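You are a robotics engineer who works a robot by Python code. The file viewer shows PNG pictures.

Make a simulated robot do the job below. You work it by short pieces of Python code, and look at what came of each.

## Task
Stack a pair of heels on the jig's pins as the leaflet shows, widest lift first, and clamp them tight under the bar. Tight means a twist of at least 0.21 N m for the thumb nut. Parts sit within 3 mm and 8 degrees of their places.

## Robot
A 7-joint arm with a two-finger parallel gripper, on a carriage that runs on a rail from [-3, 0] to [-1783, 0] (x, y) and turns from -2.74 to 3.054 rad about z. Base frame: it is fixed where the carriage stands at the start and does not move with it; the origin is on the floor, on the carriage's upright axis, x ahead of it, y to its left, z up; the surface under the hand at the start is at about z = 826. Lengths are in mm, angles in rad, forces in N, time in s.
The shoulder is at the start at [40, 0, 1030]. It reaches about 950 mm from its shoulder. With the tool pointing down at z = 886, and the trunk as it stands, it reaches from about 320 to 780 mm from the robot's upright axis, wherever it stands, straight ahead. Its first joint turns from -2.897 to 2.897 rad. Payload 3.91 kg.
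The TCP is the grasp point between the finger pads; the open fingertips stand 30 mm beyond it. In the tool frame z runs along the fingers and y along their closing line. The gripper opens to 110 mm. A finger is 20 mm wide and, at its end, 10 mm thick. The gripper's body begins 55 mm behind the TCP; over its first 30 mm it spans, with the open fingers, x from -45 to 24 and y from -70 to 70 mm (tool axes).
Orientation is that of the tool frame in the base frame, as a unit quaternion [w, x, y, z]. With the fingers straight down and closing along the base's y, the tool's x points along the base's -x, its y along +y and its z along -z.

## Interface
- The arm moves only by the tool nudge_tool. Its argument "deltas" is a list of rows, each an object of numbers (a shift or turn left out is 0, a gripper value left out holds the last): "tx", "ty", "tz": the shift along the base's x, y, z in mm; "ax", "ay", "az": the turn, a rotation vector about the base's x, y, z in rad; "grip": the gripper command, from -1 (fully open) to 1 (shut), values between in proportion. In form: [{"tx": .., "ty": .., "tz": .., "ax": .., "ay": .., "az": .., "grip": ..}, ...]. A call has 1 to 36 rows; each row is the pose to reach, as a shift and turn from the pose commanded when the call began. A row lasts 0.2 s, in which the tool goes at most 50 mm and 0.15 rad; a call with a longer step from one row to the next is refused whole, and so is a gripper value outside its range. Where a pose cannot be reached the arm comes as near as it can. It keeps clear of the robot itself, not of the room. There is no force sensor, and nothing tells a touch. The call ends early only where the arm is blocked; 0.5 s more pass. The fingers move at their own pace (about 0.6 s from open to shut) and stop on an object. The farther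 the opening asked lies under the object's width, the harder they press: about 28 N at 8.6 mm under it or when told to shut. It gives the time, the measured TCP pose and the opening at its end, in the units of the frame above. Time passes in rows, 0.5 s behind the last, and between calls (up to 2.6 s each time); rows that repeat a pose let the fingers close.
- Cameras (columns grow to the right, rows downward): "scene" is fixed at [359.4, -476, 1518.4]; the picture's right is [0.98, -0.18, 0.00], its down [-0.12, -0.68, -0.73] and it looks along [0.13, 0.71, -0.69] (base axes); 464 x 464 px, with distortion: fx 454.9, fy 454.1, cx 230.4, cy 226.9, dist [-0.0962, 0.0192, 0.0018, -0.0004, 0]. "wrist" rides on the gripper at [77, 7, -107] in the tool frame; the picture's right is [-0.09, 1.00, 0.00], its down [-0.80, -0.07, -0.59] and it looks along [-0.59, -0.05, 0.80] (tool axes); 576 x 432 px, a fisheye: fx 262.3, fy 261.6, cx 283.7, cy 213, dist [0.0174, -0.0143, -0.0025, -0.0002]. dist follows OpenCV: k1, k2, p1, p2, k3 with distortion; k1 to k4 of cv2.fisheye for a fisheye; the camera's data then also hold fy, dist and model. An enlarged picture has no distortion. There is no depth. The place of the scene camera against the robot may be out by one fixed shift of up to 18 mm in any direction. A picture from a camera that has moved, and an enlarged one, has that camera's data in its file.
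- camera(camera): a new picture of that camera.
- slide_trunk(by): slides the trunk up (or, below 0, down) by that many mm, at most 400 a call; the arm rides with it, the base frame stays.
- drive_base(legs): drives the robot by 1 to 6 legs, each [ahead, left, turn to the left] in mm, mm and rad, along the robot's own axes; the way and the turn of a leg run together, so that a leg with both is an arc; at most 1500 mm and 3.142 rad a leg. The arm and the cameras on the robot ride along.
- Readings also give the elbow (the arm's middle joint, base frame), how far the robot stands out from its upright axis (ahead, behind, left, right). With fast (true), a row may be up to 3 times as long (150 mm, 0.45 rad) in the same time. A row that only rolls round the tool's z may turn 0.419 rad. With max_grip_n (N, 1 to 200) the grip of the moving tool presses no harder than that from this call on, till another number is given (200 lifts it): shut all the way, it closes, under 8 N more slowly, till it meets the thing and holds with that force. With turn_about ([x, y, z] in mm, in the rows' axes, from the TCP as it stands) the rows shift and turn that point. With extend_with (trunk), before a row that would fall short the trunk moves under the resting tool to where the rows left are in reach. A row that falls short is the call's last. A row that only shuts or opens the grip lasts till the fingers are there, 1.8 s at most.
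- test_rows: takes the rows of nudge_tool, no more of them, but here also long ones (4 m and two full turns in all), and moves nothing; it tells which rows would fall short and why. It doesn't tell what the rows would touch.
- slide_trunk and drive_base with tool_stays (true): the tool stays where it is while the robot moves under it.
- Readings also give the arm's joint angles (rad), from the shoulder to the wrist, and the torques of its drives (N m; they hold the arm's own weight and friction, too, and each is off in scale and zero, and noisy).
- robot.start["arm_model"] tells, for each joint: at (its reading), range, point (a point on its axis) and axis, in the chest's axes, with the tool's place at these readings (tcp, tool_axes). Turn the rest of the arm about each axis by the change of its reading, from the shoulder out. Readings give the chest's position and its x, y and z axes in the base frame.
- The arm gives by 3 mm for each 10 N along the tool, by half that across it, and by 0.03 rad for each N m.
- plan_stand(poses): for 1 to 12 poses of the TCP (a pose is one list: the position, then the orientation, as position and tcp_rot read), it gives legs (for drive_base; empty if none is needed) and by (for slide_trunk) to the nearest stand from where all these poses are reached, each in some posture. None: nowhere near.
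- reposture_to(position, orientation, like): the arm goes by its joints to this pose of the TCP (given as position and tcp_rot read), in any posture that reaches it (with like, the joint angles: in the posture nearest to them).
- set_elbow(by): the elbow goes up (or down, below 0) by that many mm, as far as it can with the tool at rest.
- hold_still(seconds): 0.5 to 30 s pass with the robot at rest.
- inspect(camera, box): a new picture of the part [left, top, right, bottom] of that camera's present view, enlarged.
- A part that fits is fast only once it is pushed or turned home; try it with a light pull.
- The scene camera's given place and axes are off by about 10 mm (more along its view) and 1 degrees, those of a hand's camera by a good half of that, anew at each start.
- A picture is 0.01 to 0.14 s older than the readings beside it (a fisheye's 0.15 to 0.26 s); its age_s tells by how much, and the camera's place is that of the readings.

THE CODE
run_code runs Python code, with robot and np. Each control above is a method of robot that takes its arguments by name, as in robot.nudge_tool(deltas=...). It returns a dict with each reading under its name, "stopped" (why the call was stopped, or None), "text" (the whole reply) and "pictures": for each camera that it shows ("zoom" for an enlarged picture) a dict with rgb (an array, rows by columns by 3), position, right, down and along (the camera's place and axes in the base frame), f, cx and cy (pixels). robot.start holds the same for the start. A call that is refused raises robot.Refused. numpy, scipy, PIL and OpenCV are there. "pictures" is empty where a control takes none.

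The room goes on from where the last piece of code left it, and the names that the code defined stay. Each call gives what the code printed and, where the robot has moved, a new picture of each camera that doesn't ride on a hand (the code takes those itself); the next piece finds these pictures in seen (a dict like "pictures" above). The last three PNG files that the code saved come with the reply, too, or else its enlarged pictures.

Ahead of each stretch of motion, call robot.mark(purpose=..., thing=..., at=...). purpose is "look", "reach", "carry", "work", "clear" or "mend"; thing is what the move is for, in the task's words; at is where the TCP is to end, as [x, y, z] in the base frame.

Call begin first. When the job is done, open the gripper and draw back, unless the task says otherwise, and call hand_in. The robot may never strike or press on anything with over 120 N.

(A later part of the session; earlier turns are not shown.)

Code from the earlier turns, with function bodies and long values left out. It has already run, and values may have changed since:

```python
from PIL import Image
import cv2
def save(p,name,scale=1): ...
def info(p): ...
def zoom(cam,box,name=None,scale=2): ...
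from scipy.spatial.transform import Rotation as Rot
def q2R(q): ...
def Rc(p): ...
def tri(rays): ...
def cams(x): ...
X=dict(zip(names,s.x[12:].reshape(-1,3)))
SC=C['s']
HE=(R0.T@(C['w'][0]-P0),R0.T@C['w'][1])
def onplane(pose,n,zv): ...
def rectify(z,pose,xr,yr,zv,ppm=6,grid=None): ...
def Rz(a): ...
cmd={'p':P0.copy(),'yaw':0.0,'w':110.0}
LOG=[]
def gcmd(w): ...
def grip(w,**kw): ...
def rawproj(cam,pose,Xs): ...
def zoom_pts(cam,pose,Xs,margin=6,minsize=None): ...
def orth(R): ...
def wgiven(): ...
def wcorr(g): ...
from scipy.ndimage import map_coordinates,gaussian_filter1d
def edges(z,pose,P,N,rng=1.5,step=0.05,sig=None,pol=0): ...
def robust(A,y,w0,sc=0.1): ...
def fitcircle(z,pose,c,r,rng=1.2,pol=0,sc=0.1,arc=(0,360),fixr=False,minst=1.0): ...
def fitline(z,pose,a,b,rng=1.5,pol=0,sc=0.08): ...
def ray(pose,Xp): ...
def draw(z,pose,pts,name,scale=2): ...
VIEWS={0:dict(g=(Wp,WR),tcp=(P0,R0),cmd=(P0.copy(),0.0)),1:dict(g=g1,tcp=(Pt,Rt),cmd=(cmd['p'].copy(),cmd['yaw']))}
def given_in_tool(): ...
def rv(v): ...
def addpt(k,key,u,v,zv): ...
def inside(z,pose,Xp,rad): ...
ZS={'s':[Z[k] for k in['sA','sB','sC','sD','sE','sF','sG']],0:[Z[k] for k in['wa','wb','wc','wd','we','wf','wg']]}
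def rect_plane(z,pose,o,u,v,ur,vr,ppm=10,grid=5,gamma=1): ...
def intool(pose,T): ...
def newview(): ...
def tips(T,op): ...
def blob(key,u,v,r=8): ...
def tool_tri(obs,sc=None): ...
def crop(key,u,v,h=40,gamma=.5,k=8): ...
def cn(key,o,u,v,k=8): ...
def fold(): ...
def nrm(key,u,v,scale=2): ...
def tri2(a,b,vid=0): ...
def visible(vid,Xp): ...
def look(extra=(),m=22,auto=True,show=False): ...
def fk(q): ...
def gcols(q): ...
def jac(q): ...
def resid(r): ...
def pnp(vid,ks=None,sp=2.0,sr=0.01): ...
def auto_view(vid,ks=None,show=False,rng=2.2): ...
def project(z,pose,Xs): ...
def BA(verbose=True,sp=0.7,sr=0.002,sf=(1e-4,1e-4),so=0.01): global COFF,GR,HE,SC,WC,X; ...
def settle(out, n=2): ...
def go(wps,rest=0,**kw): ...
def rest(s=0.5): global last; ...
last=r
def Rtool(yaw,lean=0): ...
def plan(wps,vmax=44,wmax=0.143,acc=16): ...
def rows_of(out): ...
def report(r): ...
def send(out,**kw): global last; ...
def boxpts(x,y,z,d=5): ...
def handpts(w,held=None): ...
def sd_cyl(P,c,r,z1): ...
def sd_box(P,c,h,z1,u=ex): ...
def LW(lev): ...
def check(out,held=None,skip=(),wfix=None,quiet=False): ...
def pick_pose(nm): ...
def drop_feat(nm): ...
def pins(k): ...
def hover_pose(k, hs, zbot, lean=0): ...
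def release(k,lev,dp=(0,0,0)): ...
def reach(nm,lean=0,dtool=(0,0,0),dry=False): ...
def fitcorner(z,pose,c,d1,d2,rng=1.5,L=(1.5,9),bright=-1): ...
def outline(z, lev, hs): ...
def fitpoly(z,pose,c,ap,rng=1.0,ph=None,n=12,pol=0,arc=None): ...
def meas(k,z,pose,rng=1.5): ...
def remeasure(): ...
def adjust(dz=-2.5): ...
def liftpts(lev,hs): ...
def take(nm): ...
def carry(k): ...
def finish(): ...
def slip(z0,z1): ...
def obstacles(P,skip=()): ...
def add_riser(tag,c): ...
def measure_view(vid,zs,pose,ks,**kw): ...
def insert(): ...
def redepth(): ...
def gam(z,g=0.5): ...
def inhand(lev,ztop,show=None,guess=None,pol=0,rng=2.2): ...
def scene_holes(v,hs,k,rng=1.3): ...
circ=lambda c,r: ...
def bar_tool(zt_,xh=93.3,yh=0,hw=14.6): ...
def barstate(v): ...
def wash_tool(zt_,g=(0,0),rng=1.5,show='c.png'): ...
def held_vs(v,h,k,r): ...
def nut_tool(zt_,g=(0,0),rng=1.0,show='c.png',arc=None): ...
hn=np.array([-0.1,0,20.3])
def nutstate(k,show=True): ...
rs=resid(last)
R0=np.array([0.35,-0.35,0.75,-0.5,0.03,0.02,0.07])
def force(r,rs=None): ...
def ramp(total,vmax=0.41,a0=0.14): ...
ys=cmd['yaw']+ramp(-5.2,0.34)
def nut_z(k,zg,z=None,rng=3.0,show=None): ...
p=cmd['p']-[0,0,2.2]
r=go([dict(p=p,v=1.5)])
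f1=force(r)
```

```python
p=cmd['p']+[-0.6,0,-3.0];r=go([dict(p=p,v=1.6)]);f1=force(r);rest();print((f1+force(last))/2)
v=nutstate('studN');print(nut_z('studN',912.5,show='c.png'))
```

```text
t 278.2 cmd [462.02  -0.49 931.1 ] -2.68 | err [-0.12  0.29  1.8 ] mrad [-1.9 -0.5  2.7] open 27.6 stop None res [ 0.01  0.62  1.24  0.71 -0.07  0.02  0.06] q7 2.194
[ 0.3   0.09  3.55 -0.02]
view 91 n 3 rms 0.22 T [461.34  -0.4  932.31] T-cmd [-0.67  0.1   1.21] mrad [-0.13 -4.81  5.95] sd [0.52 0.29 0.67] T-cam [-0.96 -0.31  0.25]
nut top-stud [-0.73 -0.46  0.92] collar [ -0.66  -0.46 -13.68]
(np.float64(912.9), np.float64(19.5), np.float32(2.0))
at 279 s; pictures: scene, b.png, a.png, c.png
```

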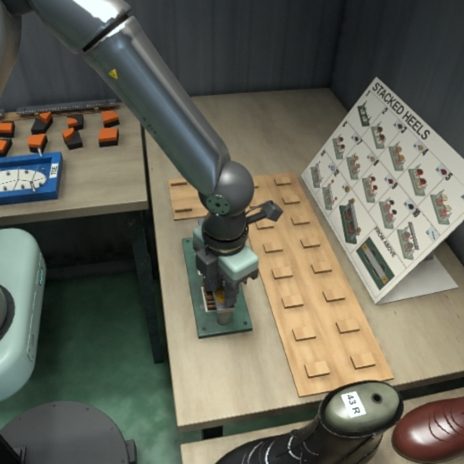

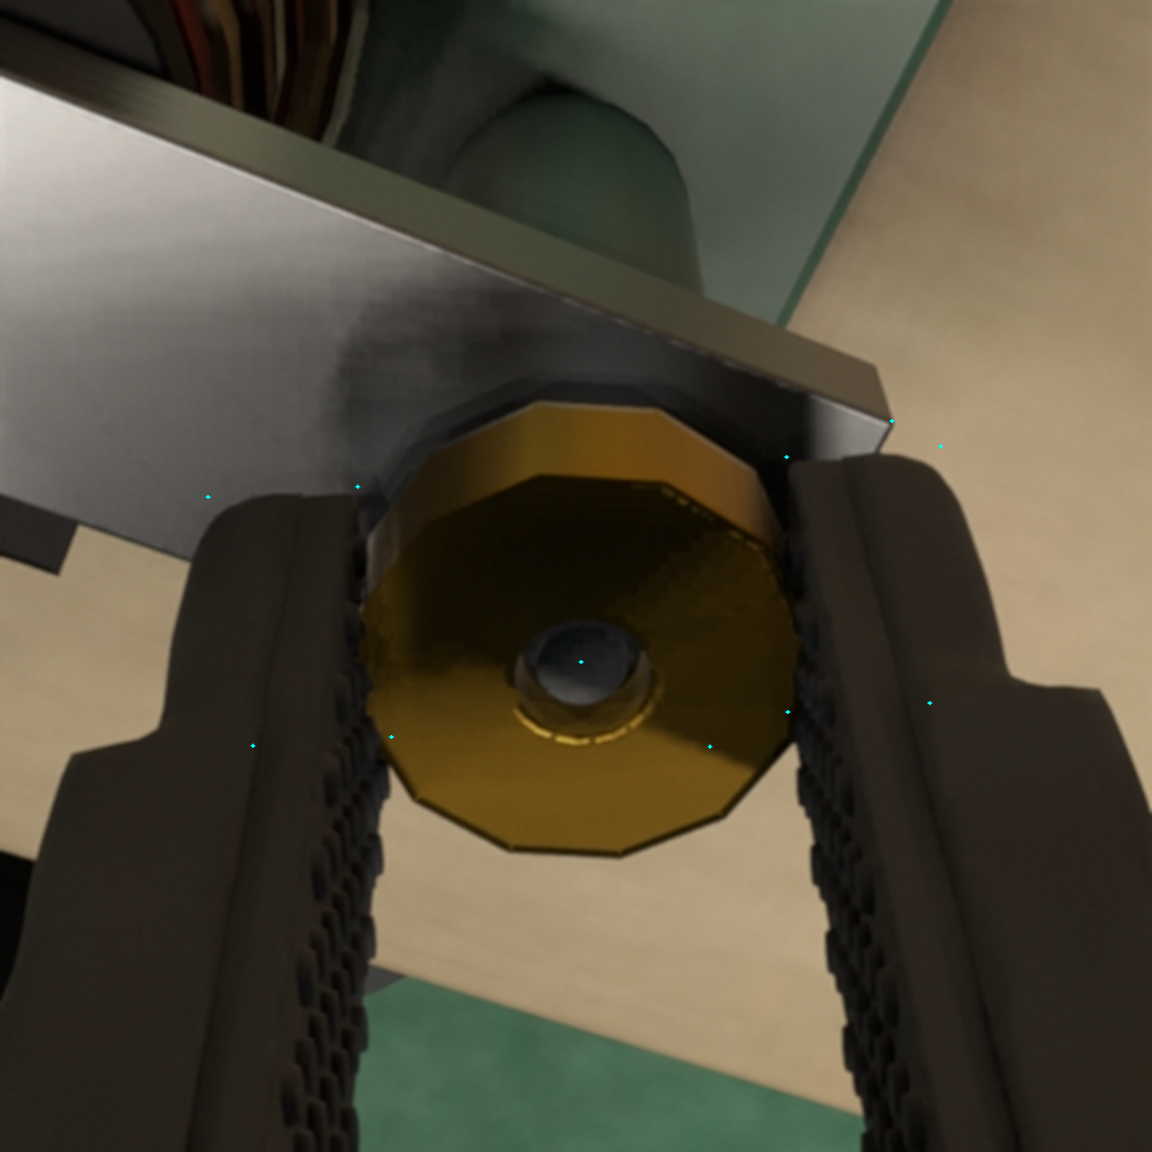

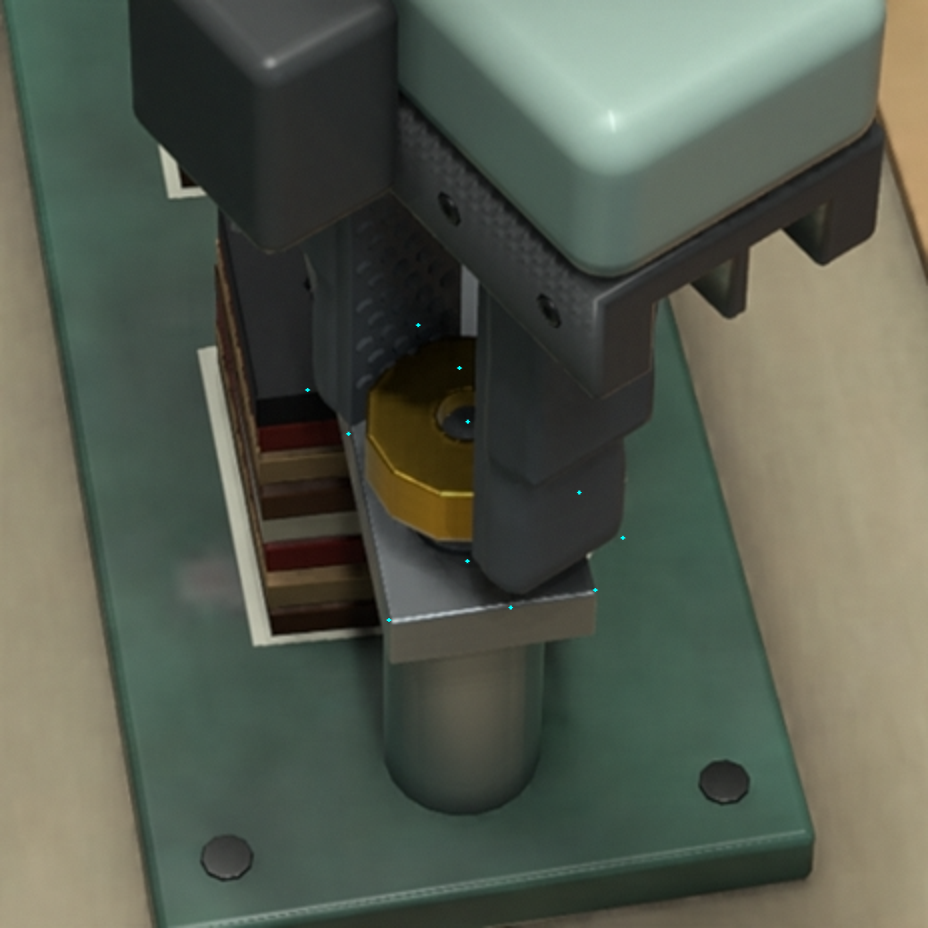

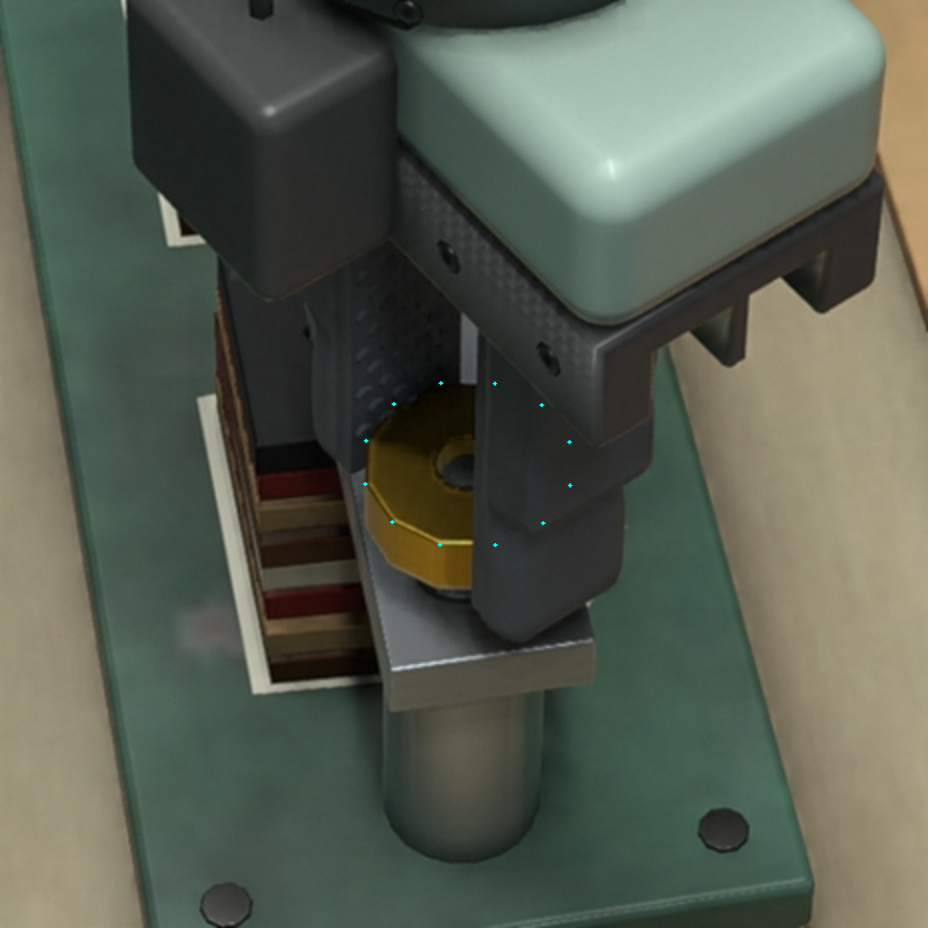

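```python
ST=np.radians(300)
def stroke(xy,zg,dz,ytop,turn=ST,wg=21,vmax=0.38,back=True):
    p0=cmd['p'].copy();y=cmd['yaw'];pg=np.r_[xy,zg];rows=[]
    if back:
        rows=[np.r_[p0,y,37]]
        rows+=[np.r_[pg,y+d,37] for d in ramp(ytop-y,0.41)]
        rows+=[np.r_[pg,ytop,wg]];send(rows);y=ytop
    pt=pg-[0,0,dz];r=send([np.r_[pt,y+d,wg] for d in ramp(-turn,vmax)]);return r
xyN=np.array([462.15,-0.45]);ytop=cmd['yaw']+ST
robot.mark(purpose='work',thing='thumb nut, screwed down the near stud',at=[*xyN,928])
r=stroke(xyN,932.3,1.8,ytop);f1=force(r);rest();print((f1+force(last))/2)
v=nutstate('studN');print(nut_z('studN',912,show='c.png'))
```

```text
t 283.2 cmd [462.15  -0.45 932.3 ] 2.556 | err [-0.15  0.35  0.6 ] mrad [ 1.9 -0.6  1.5] open 28.8 stop None res [ 0.35 -0.75  1.15 -0.76  0.08 -0.2   0.04] q7 -2.121
t 286.8 cmd [462.15  -0.45 930.5 ] -2.68 | err [0.15 0.35 1.4 ] mrad [ 1.   4.4 -5.6] open 28.8 stop None res [-0.1   1.28  0.7  -0.09  0.08 -0.04  0.12] q7 2.194
[-0.59  0.27  3.47  0.04]
view 92 n 2 rms 0.04 T [462.09  -0.16 932.15] T-cmd [-0.06  0.29  1.65] mrad [ 2.02  0.01 -4.25] sd [0.82 0.37 1.21] T-cam [0.49 0.47 1.01]
nut top-stud [-0.09 -0.17  0.76] collar [ -0.09  -0.14 -13.84]
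(np.float64(911.9), np.float64(19.5), np.float32(2.33))
at 287 s; pictures: scene, b.png, a.png, c.png
```

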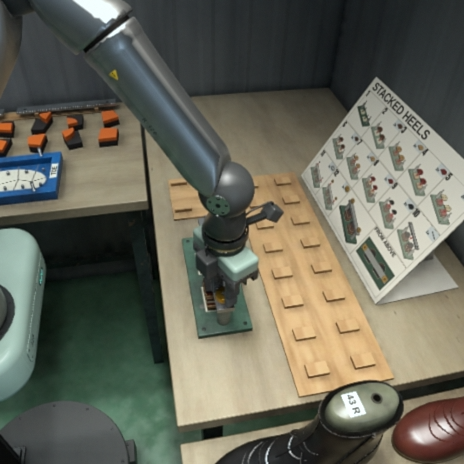

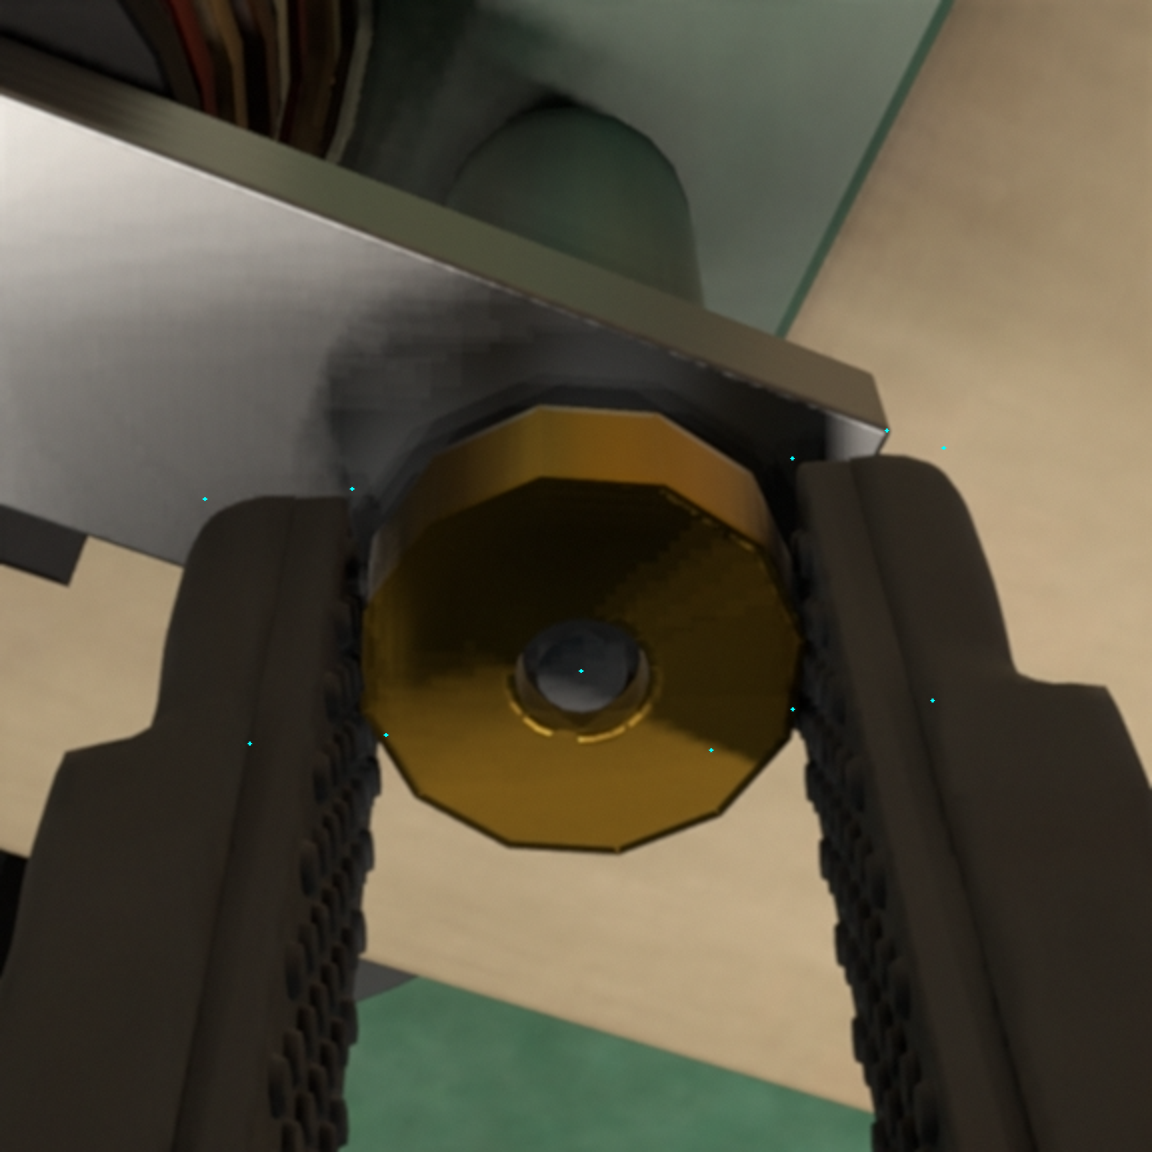

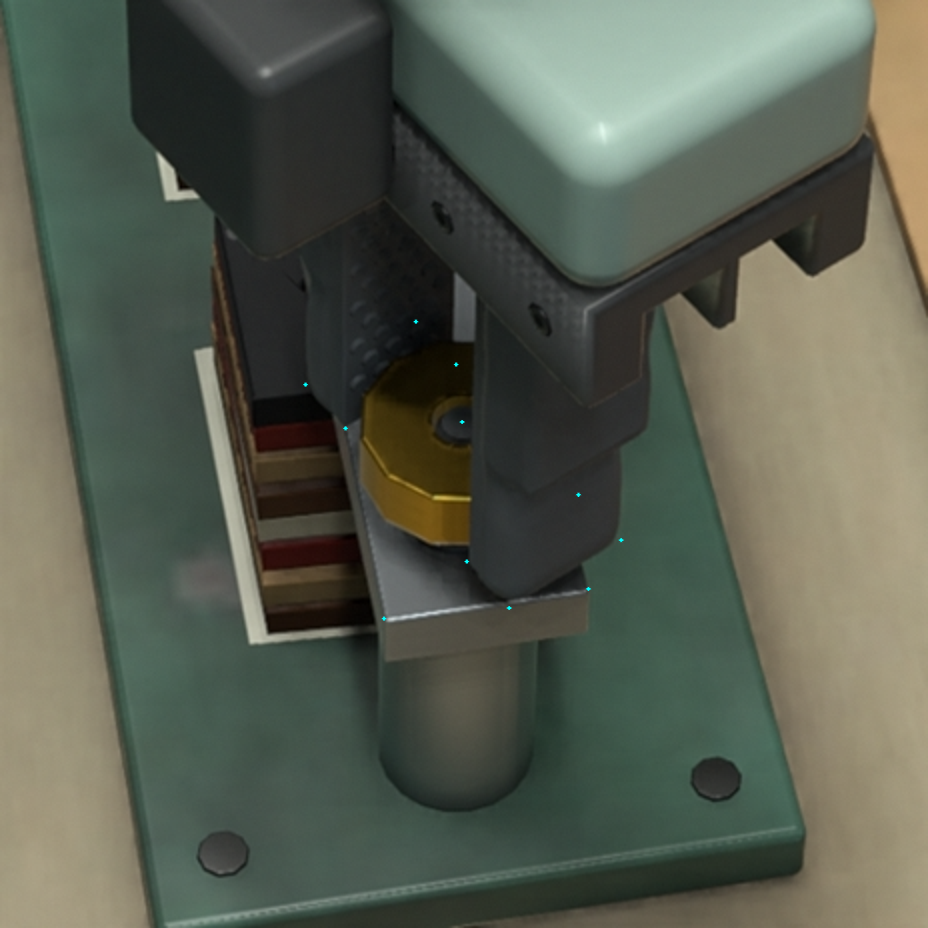

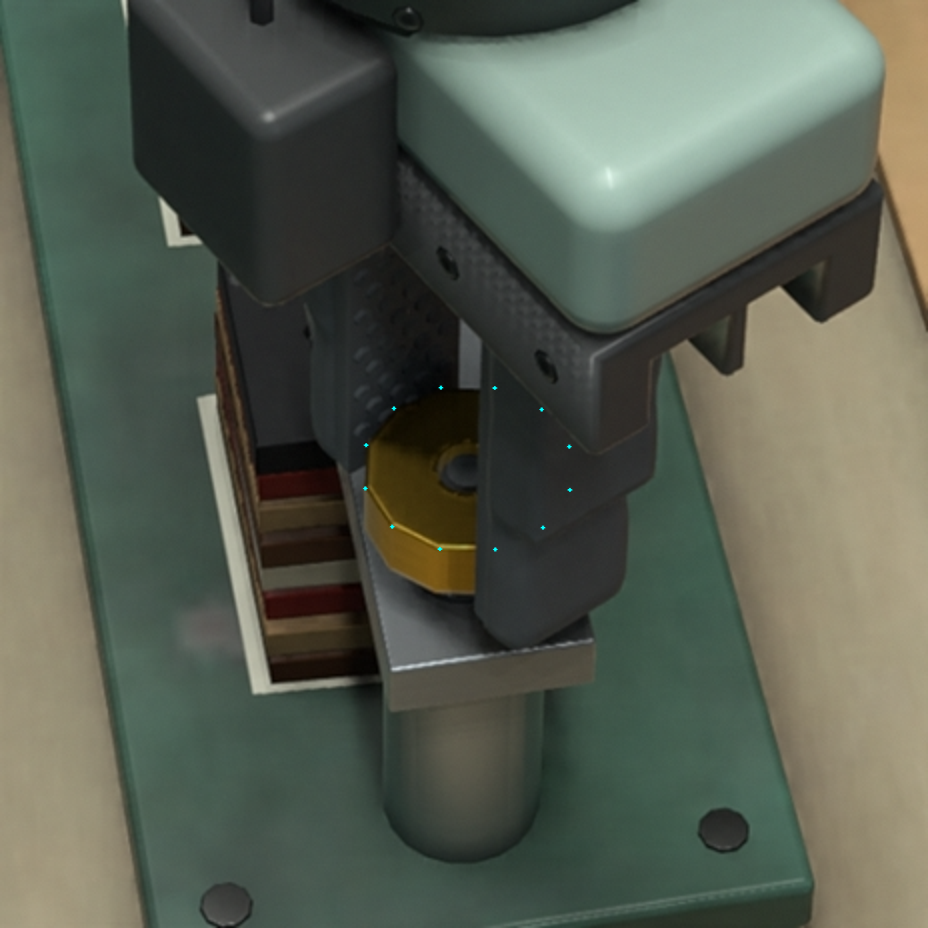

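```python
def stroke(xy,zg,dz,ytop,turn=ST,wg=21,vmax=0.4):
    p0=cmd['p'].copy();y=cmd['yaw'];pg=np.r_[xy,zg];pt=pg-[0,0,dz]
    rows=[np.r_[p0,y,37]]+[np.r_[pg,y+d,37] for d in ramp(ytop-y,0.41)]+[np.r_[pg,ytop,wg]]+[np.r_[pt,ytop+d,wg] for d in ramp(-turn,vmax)]
    assert len(rows)<=36,len(rows);return send(rows)
zn=911.9
for i in range(2):
    r=stroke(xyN,zn+19.5,1.0,ytop);f=force(r);zz=nut_z('studN',zn-1,rng=1.5,show='c.png');print('F,Mz',f,'nut',zz,'advance',round(zn-zz[0],2));
    if zn-zz[0]<0.6 or abs(f[3])>0.2: zn=zz[0];break
    zn=zz[0]
```

```text
t 294.9 cmd [462.15  -0.45 930.4 ] -2.68 | err [-0.05  0.85  0.6 ] mrad [0.  0.  0.7] open 29.0 stop None res [-0.13 -0.32  0.62 -0.66  0.09 -0.16  0.12] q7 2.19
F,Mz [-0.77  0.01  0.58  0.04] nut (np.float64(910.8), np.float64(21.0), np.float32(2.35)) advance 1.1
t 302.5 cmd [462.15  -0.45 929.3 ] -2.68 | err [-0.65  0.15  1.8 ] mrad [ 2.4 -1.5 -7.5] open 27.3 stop None res [-1.27  1.2   2.13 -0.57  0.47  0.11  0.15] q7 2.18
F,Mz [-1.23 -2.76  4.45  0.06] nut (np.float64(909.8), np.float64(18.0), np.float32(2.11)) advance 1.0
at 302 s; pictures: scene, c.png
```

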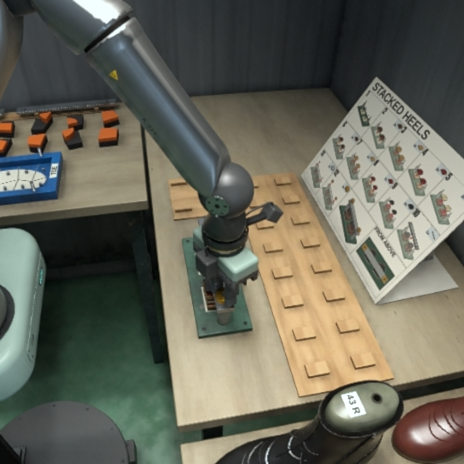

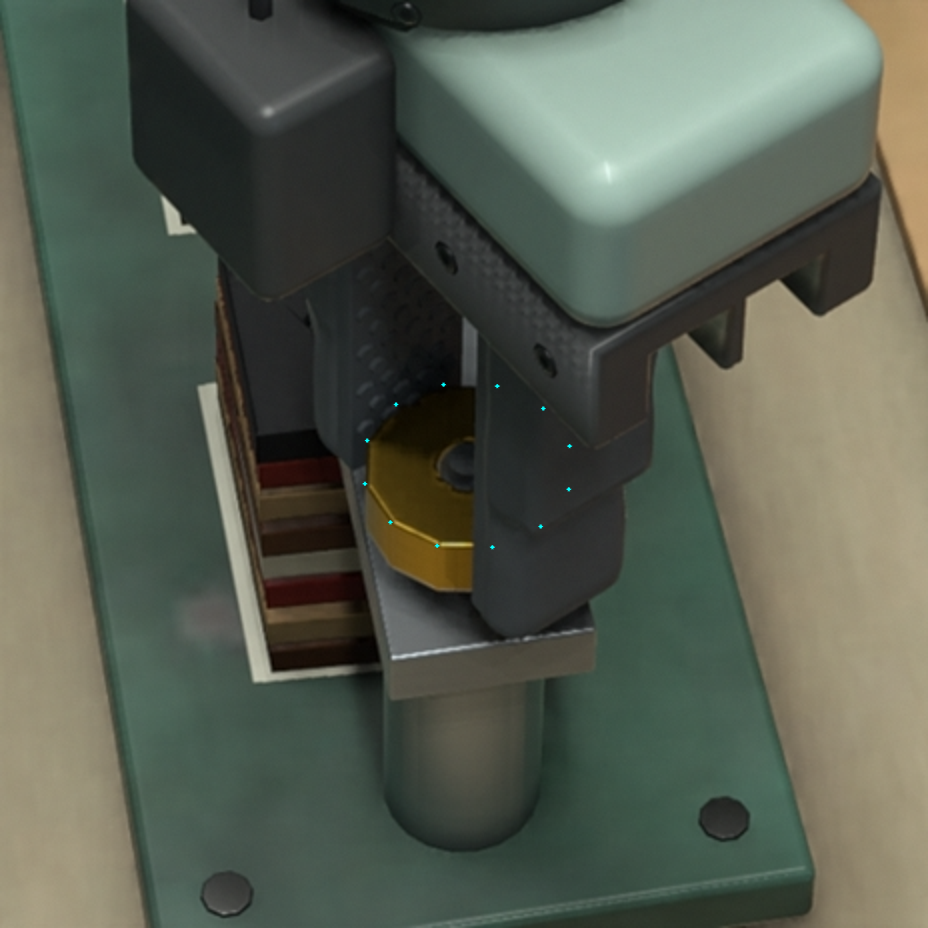

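```python
print('gauge on the far nut lying on the table',nut_z('nutF',834.5,VIEWS[85]['zs'],1.5))
r=stroke(xyN,zn+19.5,1.0,ytop);f=force(r);zz=nut_z('studN',zn-1,rng=1.5,show='c.png');print('F,Mz',f,'nut',zz,'advance',round(zn-zz[0],2));zn=zz[0]
z=zoom_pts('wrist',HE,circ(hn,15),14);save(gam(z,.7),'b.png',1.5)
```

```text
gauge on the far nut lying on the table (np.float64(835.3), np.float64(13.5), np.float32(2.65))
t 310.4 cmd [462.15  -0.45 928.3 ] -2.68 | err [0.75 1.05 0.5 ] mrad [ 0.9 -3.9 -3.6] open 28.9 stop None res [ 0.4  -1.01  1.61  1.07  0.05  0.56 -0.03] q7 2.176
F,Mz [ 2.3  -1.22 -0.35 -0.06] nut (np.float64(908.8), np.float64(16.5), np.float32(2.43)) advance 1.0
at 310 s; pictures: scene, c.png, b.png
```

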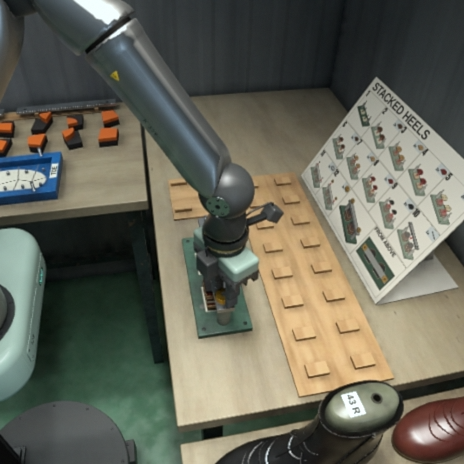

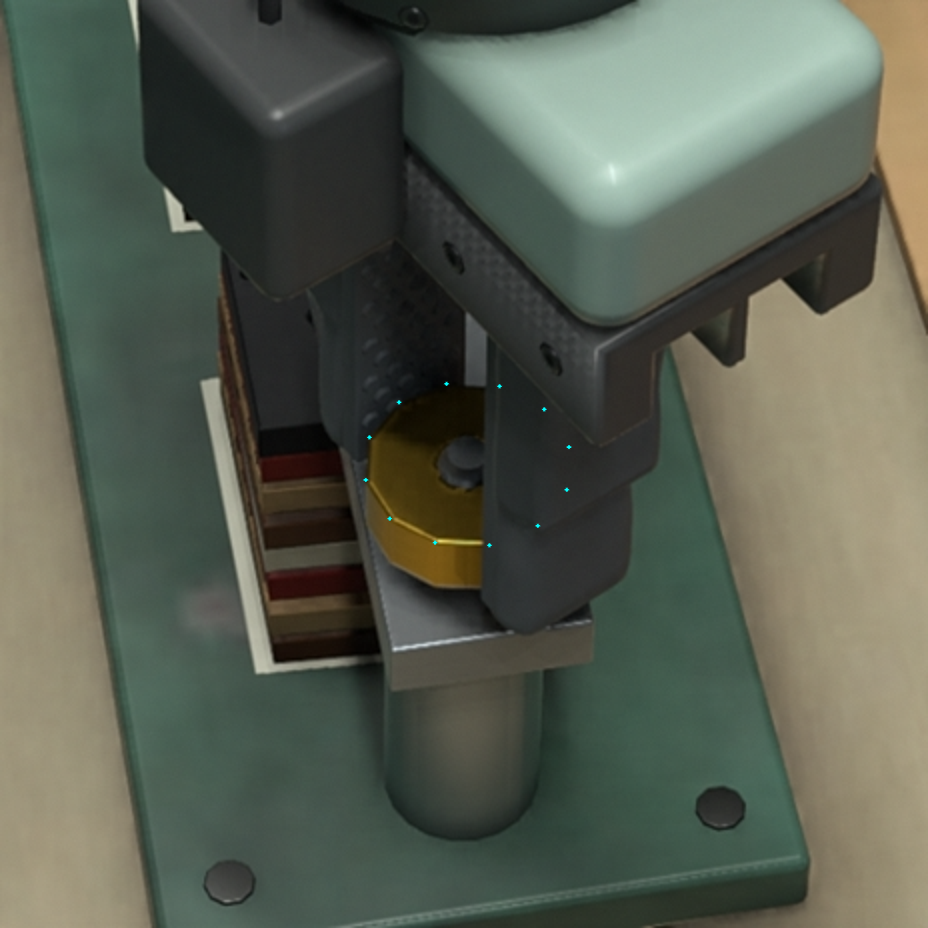

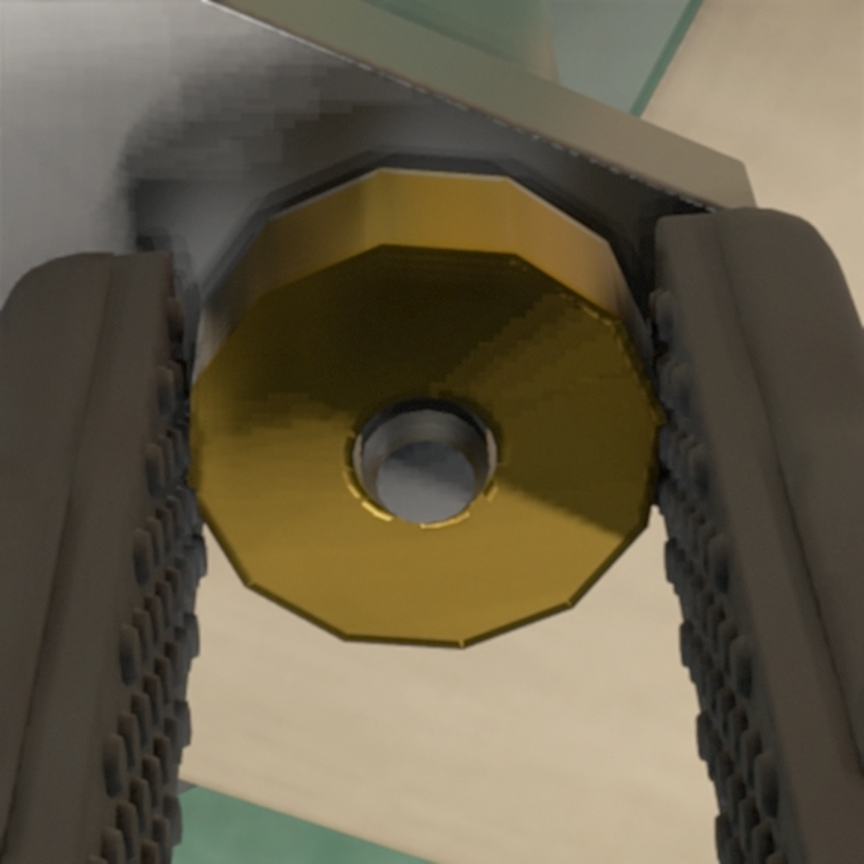

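```python
def twist(n=1):
    fs=[force(last)];t7=[resid(last)[6]-R0[6]]
    for i in range(n-1): rest();fs.append(force(last));t7.append(resid(last)[6]-R0[6])
    return np.mean(fs,0),np.mean(t7)
def turn(d,w=0,vmax=0.35,dz=0):
    p=cmd['p']-[0,0,dz];y=cmd['yaw'];return send([np.r_[p,y+a,w] for a in (ramp(-d,vmax) if d>0.14 else [-d])])
pg=np.r_[xyN,zn+19.4];p0=cmd['p'].copy();y=cmd['yaw']
rows=[np.r_[p0,y,37]]+[np.r_[pg,y+d,37] for d in ramp(ytop-y,0.41)]+[np.r_[pg,ytop,0]]+[np.r_[pg-[0,0,.4],ytop+d,0] for d in ramp(-1.5,.35)]
send(rows,max_grip_n=15);f,t7=twist();print('F,Mz',f,t7)
while f[3]<0.13 and cmd['yaw']>-2.3:
    turn(0.55);f,t7=twist();print('F,Mz',f,t7)
zz=nut_z('studN',908.3,rng=1.5,show='c.png');print(zz)
z=zoom_pts('wrist',HE,circ(hn,15),14);save(gam(z,.7),'b.png',1.5)
```

```text
t 316.4 cmd [462.15  -0.45 927.8 ] 1.056 | err [0.15 0.15 0.1 ] mrad [ 4.5  0.3 -4.3] open 29.1 stop None res [ 0.24 -0.23  0.15 -0.48  0.07  0.05  0.16] q7 -0.881
F,Mz [0.04 0.41 0.29 0.09] 0.09
t 317.3 cmd [462.15  -0.45 927.8 ] 0.506 | err [0.35 0.25 0.  ] mrad [-0.5  1.9 -0.5] open 29.1 stop None res [ 0.05 -0.29  0.23 -0.45  0.02  0.01  0.11] q7 -0.424
F,Mz [-0.06  0.34  0.28  0.04] 0.039999999999999994
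t 318.7 cmd [462.15  -0.45 927.8 ] -0.044 | err [ 0.35  0.15 -0.1 ] mrad [ 0.  2. -4.] open 29.1 stop None res [ 0.27 -0.75  0.98 -1.21 -0.    0.07  0.02] q7 0.028
F,Mz [ 0.02 -0.2  -1.75 -0.06] -0.05
t 319.7 cmd [462.15  -0.45 927.8 ] -0.594 | err [ 0.35  0.15 -0.2 ] mrad [-0.7  4.4 -0.8] open 29.1 stop None res [-0.91 -0.83  1.84 -1.64  0.46  0.03  0.11] q7 0.48
F,Mz [-0.57 -2.97 -1.79  0.05] 0.039999999999999994
t 320.6 cmd [462.15  -0.45 927.8 ] -1.144 | err [ 0.25  0.05 -0.3 ] mrad [ 1.1  1.7 -2. ] open 29.1 stop None res [ 0.23 -1.19  0.53 -1.4   0.11 -0.13  0.15] q7 0.929
F,Mz [-0.74 -0.06 -1.98  0.07] 0.07999999999999999
t 321.7 cmd [462.15  -0.45 927.8 ] -1.694 | err [ 0.15 -0.15  0.6 ] mrad [ 4.3  1.2 -2.8] open 27.6 stop None res [-0.34 -1.08  0.48 -1.81  0.1   0.1   0.05] q7 1.375
F,Mz [-0.18 -0.71 -3.21 -0.02] -0.020000000000000004
t 323.1 cmd [462.15  -0.45 927.8 ] -2.244 | err [-0.45  0.85  0.3 ] mrad [2.7 3.5 2.9] open 27.5 stop None res [1.22 1.52 1.15 0.08 0.2  0.04 0.2 ] q7 1.822
F,Mz [-0.19 -0.06  4.26  0.15] 0.13
(np.float64(908.0), np.float64(3.0), np.float32(3.51))
at 323 s; pictures: scene, c.png, b.png
```

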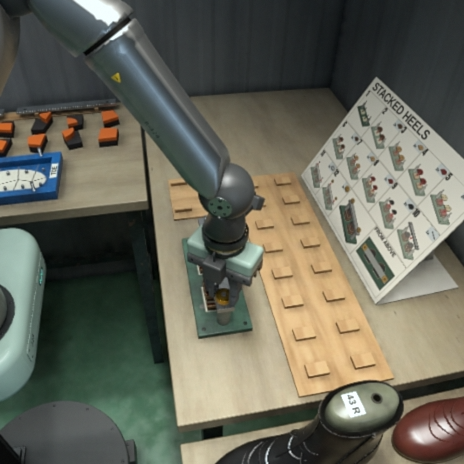

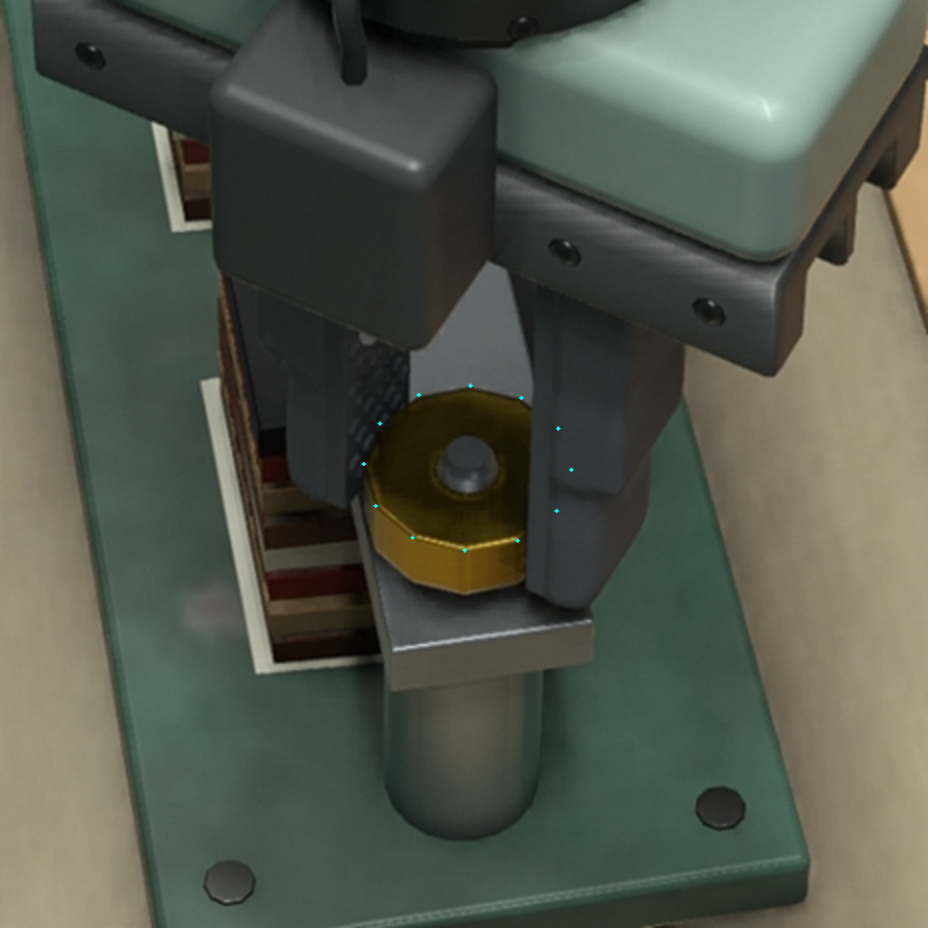

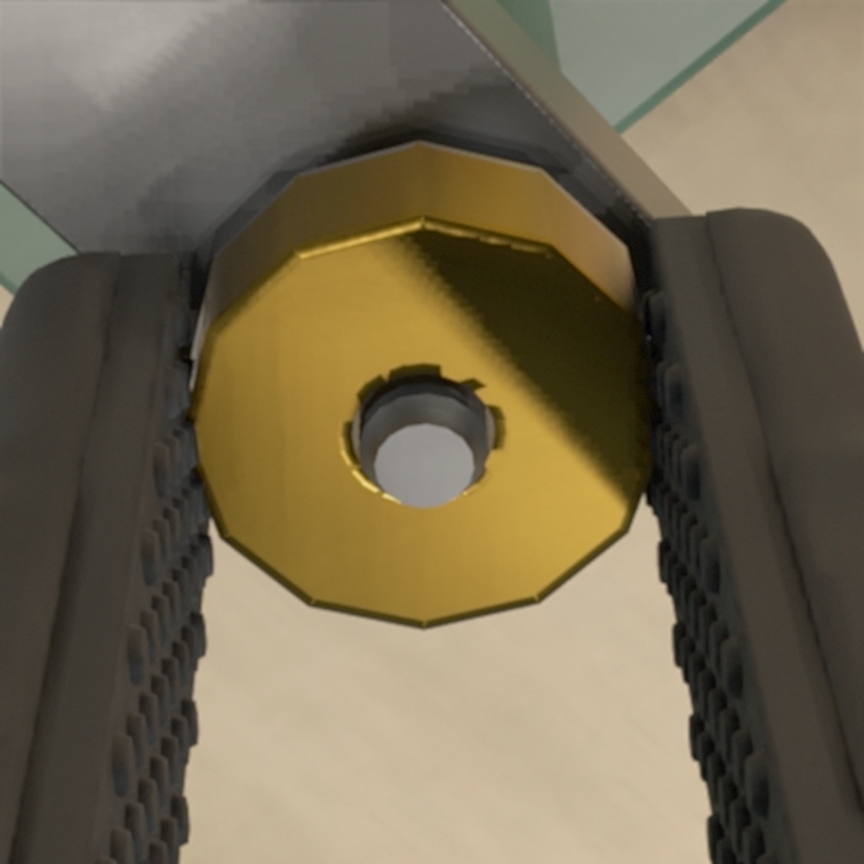

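```python
def inhand_phase(zt_=20.3,show='b.png'):
    z=gam(zoom_pts('wrist',HE,circ(hn,15),8),.6);best=None
    c,ap,q,ph=fitpoly(z,HE,np.array([0,0,zt_]),14.3,1.6,arc=lambda a:np.abs(np.sin(a))<0.8)
    a=ph+np.radians(15+30*np.arange(12));draw(z,HE,c+ap/np.cos(np.radians(15))*np.c_[np.cos(a),np.sin(a),0*a],show,1)
    return round(np.degrees(ph),1),np.round(c[:2],2),round(q,2)
f,t7=twist(3);print('F,Mz',f,t7,inhand_phase())
for i in range(3):
    turn(0.08);f,t7=twist(2);print('F,Mz',f,round(t7,3),inhand_phase(),nut_z('studN',908.0,rng=.8))
    if t7>0.33: break
```

```text
F,Mz [-0.21  0.33  3.88  0.13] 0.14333333333333334 (np.float64(18.0), array([ 0.77, -0.01]), np.float64(0.7))
t 324.6 cmd [462.15  -0.45 927.8 ] -2.324 | err [-0.55  0.85  0.1 ] mrad [ 1.8  0.8 12.2] open 28.3 stop None res [0.26 1.4  0.87 1.27 0.17 0.43 0.27] q7 1.876
F,Mz [ 2.07 -0.22  3.59  0.18] 0.18 (np.float64(15.0), array([0.73, 0.  ]), np.float64(0.63)) (np.float64(908.0), np.float64(1.5), np.float32(3.36))
t 325.6 cmd [462.15  -0.45 927.8 ] -2.404 | err [-0.75  0.75  0.2 ] mrad [ 1.4 -3.7  9.7] open 28.9 stop None res [ 0.61 -0.03  0.75  0.4   0.29  0.07  0.25] q7 1.946
F,Mz [0.13 0.24 0.97 0.2 ] 0.2 (np.float64(11.0), array([ 1.08, -0.03]), np.float64(0.78)) (np.float64(908.0), np.float64(1.5), np.float32(3.16))
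t 326.8 cmd [462.15  -0.45 927.8 ] -2.484 | err [-0.35  1.25  0.1 ] mrad [-6.3 -0.  -0.2] open 29.4 stop None res [-0.11  0.16  1.61 -0.49  0.26  0.43  0.21] q7 2.028
F,Mz [ 0.91 -1.8   0.28  0.1 ] 0.135 (np.float64(6.0), array([ 0.6 , -0.01]), np.float64(0.97)) (np.float64(908.0), np.float64(1.5), np.float32(3.03))
at 327 s; pictures: scene, b.png
```

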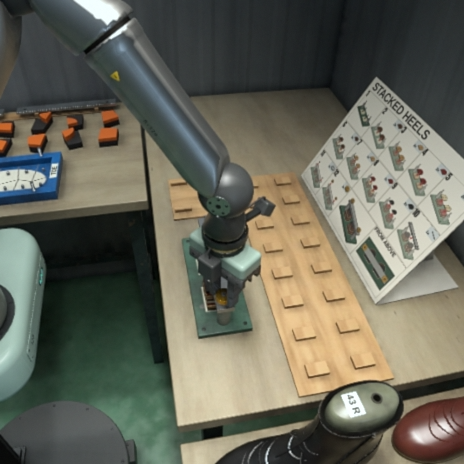

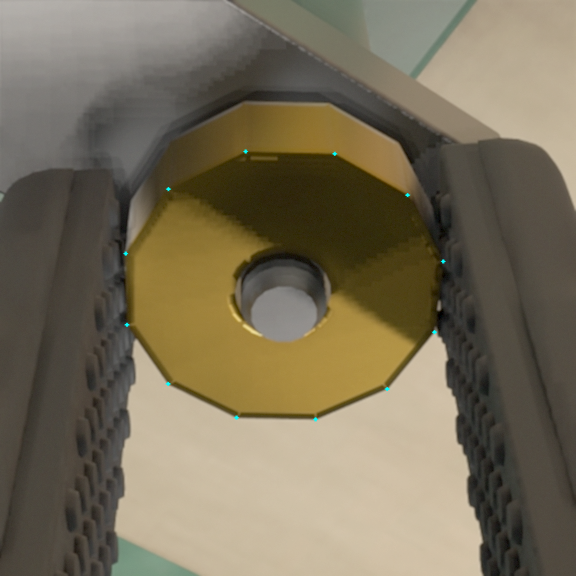

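```python
send([np.r_[cmd['p'],cmd['yaw'],0]],max_grip_n=200)
for i in range(6):
    turn(0.11);f,t7=twist(2);print('F,Mz',f,round(t7,3),inhand_phase(),nut_z('studN',908.0,rng=.8))
    if t7>0.36: break
```

```text
t 327.9 cmd [462.15  -0.45 927.8 ] -2.484 | err [-0.35  1.15  0.1 ] mrad [-2.5 -5.1  0.5] open 28.9 stop None res [ 0.    0.01  0.84  0.76 -0.02  0.75  0.11] q7 2.021
t 328.5 cmd [462.15  -0.45 927.8 ] -2.594 | err [-0.25  1.25  0.2 ] mrad [-2.2 -6.9  9.8] open 29.3 stop None res [-0.41 -0.21  1.33  0.32  0.4   0.44  0.29] q7 2.087
F,Mz [ 1.35 -2.28  0.39  0.18] 0.155 (np.float64(0.0), array([ 0.46, -0.03]), np.float64(0.95)) (np.float64(908.0), np.float64(1.5), np.float32(2.77))
t 329.5 cmd [462.15  -0.45 927.8 ] -2.704 | err [-0.45  0.95  0.2 ] mrad [-2.4  1.5  5.8] open 29.2 stop None res [ 0.1  -0.01  1.03 -0.15  0.23  0.14  0.2 ] q7 2.183
F,Mz [ 0.16 -0.18  0.64  0.12] 0.12 (np.float64(24.0), array([ 0.85, -0.03]), np.float64(0.92)) (np.float64(908.0), np.float64(1.5), np.float32(2.3))
t 330.5 cmd [462.15  -0.45 927.8 ] -2.814 | err [-0.35  1.05  0.  ] mrad [1.6 2.3 1.7] open 28.5 stop None res [0.26 1.05 1.39 0.72 0.18 0.2  0.13] q7 2.274
F,Mz [ 0.68 -0.33  3.71  0.07] 0.075 (np.float64(17.0), array([ 0.67, -0.04]), np.float64(0.88)) (np.float64(908.1), np.float64(1.5), np.float32(1.93))
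t 331.5 cmd [462.15  -0.45 927.8 ] -2.924 | err [-0.45 -0.45  1.6 ] mrad [ 0.   0.  -1.1] open 27.4 stop None res [-0.29  0.82  0.78  0.2   0.08  0.15  0.02] q7 2.365
F,Mz [ 0.22 -0.25  2.64 -0.07] -0.08 (np.float64(11.0), array([ 0.68, -0.05]), np.float64(0.88)) (np.float64(908.1), np.float64(1.5), np.float32(1.84))
t 332.5 cmd [462.15  -0.45 927.8 ] -3.034 | err [-0.35 -0.45  1.5 ] mrad [ 0.   0.  14.5] open 27.3 stop None res [0.08 1.12 0.43 0.66 0.35 0.09 0.42] q7 2.442
F,Mz [ 0.37 -0.48  3.13  0.31] 0.29 (np.float64(6.0), array([ 0.47, -0.05]), np.float64(0.85)) (np.float64(908.2), np.float64(0.0), np.float32(1.66))
t 333.6 cmd [462.15  -0.45 927.8 ] -3.144 | err [-0.55 -0.55  1.4 ] mrad [ 2.  -2.  16.4] open 27.2 stop None res [ 1.78 -0.1  -0.51  0.15  0.25 -0.23  0.62] q7 2.529
F,Mz [-0.09  2.27  0.33  0.45] 0.44 (np.float64(6.0), array([ 0.4 , -0.07]), np.float64(0.77)) (np.float64(908.4), np.float64(25.5), np.float32(1.09))
at 334 s; pictures: scene, b.png
```

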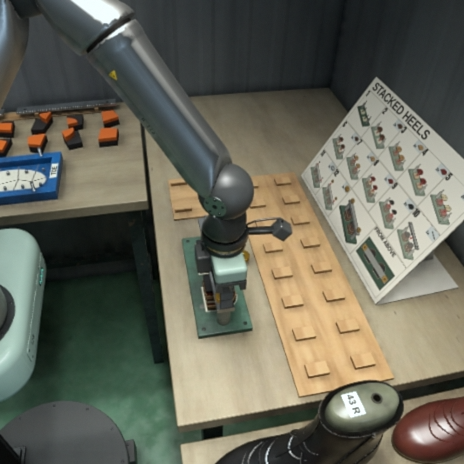

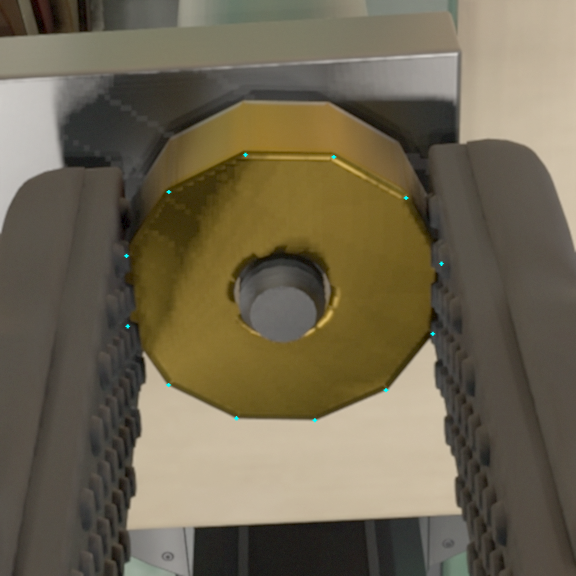

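```python
print([round(resid(r_)[6]-R0[6],2) for c_,r_ in LOG[-4:]],round(resid(last)[6]-R0[6],2));rest();f,t7=twist(3);print(f,t7)
R=q2R(last['tcp_rot']);print('yaw lag mrad',Rot.from_matrix(R@Rtool(cmd['yaw']).T).as_rotvec()*1000)
ims=[]
for vv,k in((69,'nutF'),(76,'nutF'),(74,'nutF'),(77,'nutN'),(80,'nutN'),(83,'nutN')):
    Vv=VIEWS[vv];zz=[z_ for z_ in ZS.get(vv,[])+[Vv['zw']] if inside(z_,Vv['pose'],X[k],8)]
    if zz:
        im=rectify(gam(zz[0],.6),Vv['pose'],(X[k][0]-16,X[k][0]+16),(X[k][1]-16,X[k][1]+16),834.5,12)[:380,:380];ims.append(im);print(vv,k)
while len(ims)<6: ims.append(ims[0]*0)
Image.fromarray(np.vstack([np.hstack(ims[:3]),np.hstack(ims[3:])])).save('a.png')
```

```text
[np.float64(0.06), np.float64(-0.05), np.float64(0.35), np.float64(0.55)] 0.33
[ 0.14  2.43 -0.13  0.19] 0.17
yaw lag mrad [ 4.   -0.    4.42]
69 nutF
76 nutF
74 nutF
77 nutN
80 nutN
83 nutN
at 336 s; pictures: scene, a.png
```

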